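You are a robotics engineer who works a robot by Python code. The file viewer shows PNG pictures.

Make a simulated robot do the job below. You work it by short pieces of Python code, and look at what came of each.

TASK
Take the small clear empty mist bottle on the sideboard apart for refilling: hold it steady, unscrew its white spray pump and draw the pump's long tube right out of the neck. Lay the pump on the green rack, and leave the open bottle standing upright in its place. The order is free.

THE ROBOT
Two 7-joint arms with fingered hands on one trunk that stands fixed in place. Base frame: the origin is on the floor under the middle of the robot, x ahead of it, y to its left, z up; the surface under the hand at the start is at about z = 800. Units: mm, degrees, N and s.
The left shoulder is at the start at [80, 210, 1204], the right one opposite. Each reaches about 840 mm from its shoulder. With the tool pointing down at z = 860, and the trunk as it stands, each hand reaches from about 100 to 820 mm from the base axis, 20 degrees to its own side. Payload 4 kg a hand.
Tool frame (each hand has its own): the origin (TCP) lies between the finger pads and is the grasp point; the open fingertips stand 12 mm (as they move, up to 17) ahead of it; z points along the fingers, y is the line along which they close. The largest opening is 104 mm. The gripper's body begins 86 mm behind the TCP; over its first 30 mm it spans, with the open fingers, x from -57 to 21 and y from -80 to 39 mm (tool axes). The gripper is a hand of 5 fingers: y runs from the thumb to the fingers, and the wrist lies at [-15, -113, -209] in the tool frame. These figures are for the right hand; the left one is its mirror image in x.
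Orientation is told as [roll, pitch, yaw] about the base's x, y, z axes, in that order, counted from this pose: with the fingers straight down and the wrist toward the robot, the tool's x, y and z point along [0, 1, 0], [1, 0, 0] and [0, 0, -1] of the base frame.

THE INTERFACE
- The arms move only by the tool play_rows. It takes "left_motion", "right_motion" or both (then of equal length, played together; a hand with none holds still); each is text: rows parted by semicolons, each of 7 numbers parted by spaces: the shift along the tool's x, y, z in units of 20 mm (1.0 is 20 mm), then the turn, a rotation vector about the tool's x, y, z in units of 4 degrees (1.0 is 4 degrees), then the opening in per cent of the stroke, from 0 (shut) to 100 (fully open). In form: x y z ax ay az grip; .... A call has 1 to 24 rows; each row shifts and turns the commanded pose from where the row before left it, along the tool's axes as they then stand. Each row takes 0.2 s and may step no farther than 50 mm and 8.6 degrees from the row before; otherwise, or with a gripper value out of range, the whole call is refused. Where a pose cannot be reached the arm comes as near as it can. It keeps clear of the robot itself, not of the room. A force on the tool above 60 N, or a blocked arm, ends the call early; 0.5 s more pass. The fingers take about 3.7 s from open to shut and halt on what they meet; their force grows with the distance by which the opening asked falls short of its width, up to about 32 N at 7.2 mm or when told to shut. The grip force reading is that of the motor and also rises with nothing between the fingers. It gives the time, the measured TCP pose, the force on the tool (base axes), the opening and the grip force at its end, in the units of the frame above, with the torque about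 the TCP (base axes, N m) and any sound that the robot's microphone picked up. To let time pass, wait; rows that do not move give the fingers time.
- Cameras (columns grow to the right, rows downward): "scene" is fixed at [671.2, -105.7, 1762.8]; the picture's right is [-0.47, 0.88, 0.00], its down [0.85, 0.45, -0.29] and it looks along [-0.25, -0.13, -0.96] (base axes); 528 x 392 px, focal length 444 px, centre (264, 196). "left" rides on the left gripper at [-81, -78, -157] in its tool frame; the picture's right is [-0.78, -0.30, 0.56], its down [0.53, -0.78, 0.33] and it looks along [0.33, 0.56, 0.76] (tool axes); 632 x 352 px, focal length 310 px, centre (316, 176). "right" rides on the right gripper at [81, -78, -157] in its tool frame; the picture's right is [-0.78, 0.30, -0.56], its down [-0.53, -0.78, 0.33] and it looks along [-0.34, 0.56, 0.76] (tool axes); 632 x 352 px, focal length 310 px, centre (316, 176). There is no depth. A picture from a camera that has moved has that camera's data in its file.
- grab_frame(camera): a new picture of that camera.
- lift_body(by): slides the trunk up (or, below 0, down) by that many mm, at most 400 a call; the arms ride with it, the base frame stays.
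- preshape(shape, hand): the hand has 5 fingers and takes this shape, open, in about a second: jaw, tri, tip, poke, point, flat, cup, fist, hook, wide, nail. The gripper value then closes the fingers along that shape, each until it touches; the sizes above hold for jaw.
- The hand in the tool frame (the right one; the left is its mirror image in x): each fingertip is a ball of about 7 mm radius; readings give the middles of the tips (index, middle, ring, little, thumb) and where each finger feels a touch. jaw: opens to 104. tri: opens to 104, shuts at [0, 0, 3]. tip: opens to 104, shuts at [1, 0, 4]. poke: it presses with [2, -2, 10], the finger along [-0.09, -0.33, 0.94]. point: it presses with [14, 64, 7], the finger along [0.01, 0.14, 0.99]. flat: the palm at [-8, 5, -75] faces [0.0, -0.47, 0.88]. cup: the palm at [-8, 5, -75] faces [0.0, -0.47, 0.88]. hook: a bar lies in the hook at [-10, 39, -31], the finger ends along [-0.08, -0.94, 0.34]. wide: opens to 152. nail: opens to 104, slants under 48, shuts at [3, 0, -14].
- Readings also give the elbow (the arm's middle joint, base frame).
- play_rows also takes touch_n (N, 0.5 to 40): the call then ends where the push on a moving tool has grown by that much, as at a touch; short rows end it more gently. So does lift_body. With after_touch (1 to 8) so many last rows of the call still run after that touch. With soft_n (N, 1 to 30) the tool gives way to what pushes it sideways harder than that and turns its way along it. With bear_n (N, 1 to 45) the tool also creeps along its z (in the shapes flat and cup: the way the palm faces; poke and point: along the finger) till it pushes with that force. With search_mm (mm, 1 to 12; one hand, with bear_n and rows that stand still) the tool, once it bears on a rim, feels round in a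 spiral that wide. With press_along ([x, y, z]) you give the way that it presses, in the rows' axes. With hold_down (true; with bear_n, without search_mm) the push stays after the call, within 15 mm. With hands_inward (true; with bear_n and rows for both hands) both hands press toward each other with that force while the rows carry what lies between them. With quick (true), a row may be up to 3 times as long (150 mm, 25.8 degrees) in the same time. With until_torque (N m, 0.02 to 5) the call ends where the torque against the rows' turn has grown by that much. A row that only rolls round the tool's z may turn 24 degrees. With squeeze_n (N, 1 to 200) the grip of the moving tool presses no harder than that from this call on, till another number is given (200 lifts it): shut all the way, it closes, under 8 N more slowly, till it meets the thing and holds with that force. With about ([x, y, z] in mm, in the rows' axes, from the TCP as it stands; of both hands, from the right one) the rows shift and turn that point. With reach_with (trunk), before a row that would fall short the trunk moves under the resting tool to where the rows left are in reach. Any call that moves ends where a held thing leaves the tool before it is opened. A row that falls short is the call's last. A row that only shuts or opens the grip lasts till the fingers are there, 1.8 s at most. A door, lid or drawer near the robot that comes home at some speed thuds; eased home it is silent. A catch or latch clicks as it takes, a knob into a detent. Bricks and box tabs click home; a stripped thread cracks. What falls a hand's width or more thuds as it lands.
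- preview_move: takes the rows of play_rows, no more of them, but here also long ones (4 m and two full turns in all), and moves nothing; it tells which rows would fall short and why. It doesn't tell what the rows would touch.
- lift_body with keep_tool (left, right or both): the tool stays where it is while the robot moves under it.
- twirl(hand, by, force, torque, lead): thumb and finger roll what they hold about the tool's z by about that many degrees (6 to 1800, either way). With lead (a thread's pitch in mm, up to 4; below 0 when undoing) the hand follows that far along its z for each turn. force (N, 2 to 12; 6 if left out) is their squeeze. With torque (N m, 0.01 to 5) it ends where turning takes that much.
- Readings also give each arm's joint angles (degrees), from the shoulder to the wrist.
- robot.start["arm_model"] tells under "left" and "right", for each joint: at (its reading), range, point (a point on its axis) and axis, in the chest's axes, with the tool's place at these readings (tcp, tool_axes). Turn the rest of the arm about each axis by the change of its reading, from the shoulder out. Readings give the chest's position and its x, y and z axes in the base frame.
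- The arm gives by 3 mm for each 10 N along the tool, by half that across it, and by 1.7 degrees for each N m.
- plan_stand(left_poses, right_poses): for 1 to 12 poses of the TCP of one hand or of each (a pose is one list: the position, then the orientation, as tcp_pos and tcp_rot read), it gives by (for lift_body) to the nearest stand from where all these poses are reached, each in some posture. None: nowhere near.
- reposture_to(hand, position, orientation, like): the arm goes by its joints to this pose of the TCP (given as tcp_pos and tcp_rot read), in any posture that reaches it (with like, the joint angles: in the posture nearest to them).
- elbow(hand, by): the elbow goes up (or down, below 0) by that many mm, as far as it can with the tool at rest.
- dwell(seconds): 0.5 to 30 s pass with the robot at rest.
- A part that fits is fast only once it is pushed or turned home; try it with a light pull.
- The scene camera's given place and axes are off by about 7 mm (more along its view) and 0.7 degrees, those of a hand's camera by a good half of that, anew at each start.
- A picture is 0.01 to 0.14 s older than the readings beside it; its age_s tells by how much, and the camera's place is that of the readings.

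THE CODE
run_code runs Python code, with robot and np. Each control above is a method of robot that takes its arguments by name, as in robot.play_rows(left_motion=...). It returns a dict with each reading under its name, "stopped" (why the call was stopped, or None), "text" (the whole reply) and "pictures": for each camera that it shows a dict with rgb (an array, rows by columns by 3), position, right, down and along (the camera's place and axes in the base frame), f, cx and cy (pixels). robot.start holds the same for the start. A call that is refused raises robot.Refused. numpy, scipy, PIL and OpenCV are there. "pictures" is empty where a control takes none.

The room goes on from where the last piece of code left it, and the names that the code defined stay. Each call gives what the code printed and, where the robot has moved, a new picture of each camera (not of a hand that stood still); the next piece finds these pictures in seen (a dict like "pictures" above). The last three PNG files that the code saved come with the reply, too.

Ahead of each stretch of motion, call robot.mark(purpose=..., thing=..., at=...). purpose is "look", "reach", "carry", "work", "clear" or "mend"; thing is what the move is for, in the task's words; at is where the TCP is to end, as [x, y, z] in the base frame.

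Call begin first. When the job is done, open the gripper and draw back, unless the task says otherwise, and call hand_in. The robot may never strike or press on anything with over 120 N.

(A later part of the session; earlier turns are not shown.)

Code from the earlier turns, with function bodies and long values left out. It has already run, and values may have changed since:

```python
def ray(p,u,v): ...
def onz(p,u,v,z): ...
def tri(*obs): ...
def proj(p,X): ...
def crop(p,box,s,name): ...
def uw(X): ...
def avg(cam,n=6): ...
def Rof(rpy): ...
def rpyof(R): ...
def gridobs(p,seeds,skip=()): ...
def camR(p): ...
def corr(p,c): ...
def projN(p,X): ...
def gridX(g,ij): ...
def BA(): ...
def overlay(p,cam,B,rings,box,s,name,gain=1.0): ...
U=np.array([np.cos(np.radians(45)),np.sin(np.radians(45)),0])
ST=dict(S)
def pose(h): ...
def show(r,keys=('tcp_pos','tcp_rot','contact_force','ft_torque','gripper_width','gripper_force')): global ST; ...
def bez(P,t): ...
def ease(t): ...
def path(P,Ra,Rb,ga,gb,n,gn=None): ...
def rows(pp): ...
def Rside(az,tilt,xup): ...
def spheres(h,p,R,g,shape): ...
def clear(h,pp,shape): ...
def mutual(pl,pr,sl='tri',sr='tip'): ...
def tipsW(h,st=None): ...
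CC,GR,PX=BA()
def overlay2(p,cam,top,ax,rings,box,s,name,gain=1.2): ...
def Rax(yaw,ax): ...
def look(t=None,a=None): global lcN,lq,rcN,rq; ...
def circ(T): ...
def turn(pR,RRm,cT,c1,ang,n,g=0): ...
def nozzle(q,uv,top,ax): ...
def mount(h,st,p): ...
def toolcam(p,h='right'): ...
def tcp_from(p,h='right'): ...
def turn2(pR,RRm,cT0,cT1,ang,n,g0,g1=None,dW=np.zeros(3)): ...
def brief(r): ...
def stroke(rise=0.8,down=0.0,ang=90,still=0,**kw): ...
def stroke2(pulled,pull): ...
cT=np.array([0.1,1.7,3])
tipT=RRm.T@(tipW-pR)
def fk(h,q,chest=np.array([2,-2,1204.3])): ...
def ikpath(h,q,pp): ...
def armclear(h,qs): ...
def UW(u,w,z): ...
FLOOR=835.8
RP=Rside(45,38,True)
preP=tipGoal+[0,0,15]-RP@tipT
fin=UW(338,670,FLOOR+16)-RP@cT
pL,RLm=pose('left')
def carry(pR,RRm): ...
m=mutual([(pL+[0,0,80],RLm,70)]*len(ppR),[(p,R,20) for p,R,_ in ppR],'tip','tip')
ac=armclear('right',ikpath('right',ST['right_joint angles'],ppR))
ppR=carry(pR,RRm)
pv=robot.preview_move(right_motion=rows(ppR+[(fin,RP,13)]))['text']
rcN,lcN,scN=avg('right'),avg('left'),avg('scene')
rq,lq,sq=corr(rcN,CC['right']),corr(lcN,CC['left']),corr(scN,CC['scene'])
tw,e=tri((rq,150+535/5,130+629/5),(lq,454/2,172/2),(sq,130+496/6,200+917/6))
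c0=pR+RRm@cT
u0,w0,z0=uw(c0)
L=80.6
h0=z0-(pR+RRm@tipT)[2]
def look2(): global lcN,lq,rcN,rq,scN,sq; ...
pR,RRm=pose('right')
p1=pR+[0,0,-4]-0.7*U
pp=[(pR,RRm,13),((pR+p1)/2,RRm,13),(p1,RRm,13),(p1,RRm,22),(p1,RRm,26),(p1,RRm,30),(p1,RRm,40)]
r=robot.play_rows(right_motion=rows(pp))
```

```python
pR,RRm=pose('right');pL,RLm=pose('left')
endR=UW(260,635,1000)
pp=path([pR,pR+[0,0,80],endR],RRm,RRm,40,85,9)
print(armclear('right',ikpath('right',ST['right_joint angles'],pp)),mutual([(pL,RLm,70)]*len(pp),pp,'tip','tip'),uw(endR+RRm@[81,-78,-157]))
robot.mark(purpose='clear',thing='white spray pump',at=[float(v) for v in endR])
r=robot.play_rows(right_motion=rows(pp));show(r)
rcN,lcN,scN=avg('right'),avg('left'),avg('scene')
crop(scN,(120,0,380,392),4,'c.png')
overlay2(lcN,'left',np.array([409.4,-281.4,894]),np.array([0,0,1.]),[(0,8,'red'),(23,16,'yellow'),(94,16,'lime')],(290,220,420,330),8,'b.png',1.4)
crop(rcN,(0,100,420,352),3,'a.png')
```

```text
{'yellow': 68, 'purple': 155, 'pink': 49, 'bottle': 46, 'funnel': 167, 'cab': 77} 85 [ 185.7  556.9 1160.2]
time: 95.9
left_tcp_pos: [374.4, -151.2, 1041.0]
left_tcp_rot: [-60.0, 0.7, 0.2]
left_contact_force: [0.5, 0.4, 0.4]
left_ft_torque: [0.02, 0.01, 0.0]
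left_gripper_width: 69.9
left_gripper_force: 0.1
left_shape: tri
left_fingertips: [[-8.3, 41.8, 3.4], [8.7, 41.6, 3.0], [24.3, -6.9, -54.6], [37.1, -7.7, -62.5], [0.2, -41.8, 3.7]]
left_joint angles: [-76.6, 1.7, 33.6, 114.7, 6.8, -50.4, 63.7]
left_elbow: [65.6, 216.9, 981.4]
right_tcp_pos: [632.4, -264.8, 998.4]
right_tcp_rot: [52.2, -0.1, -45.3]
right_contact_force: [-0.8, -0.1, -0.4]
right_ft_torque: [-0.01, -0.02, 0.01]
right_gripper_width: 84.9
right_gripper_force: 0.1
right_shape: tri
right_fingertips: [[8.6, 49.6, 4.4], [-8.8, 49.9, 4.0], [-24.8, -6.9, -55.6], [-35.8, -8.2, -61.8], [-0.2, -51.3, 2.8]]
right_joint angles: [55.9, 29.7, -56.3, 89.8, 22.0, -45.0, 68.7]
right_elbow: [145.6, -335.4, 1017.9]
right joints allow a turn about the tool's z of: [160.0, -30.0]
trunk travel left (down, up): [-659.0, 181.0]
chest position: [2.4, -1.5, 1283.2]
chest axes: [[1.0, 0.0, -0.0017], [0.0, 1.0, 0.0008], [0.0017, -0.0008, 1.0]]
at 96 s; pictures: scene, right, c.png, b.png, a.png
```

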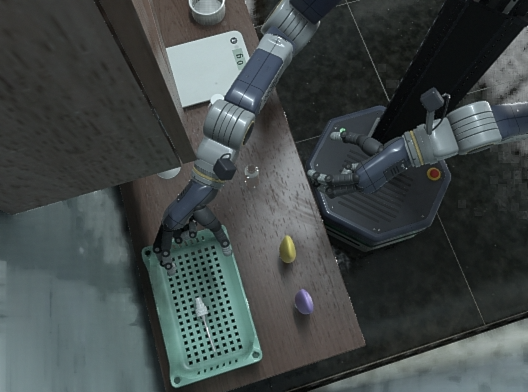

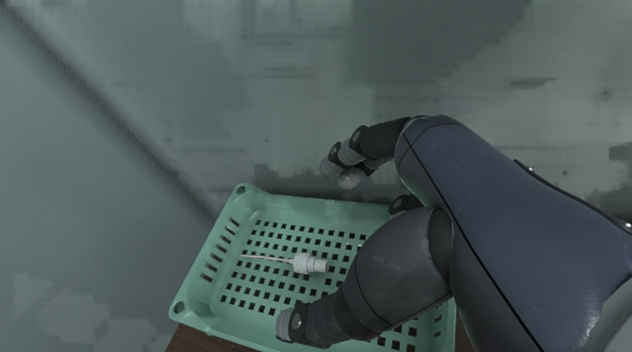

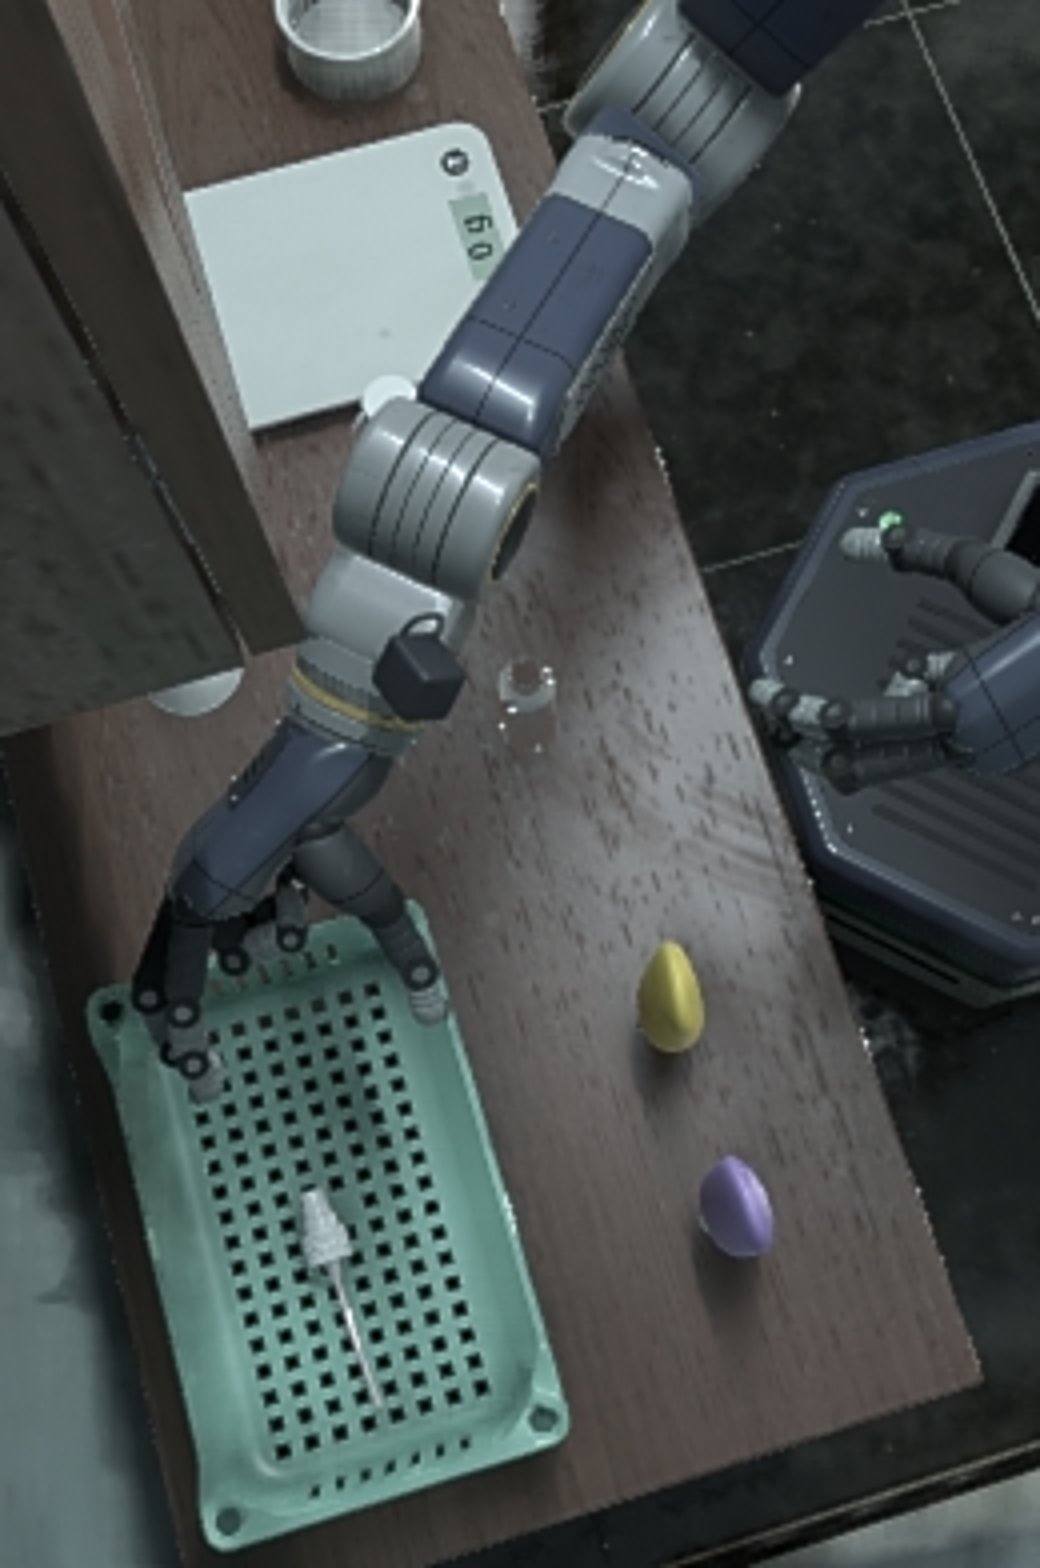

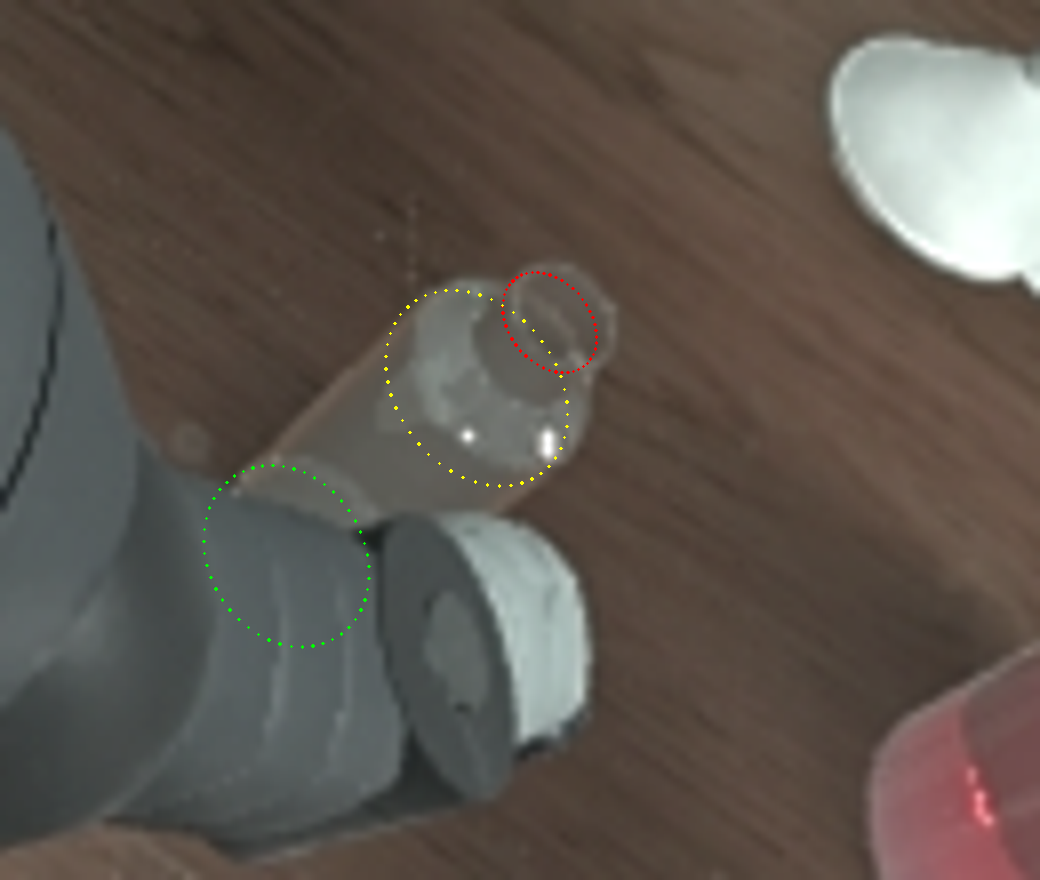

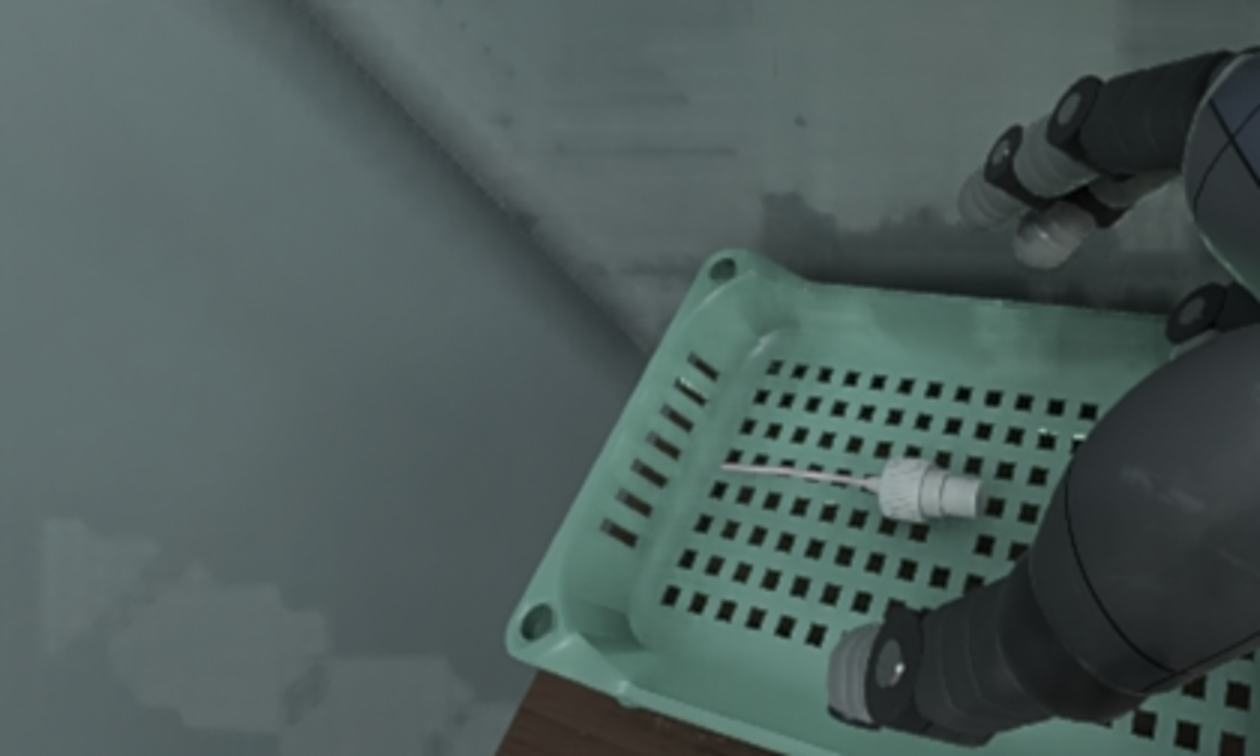

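Request:
hand_in()

```text
Handed in.
```

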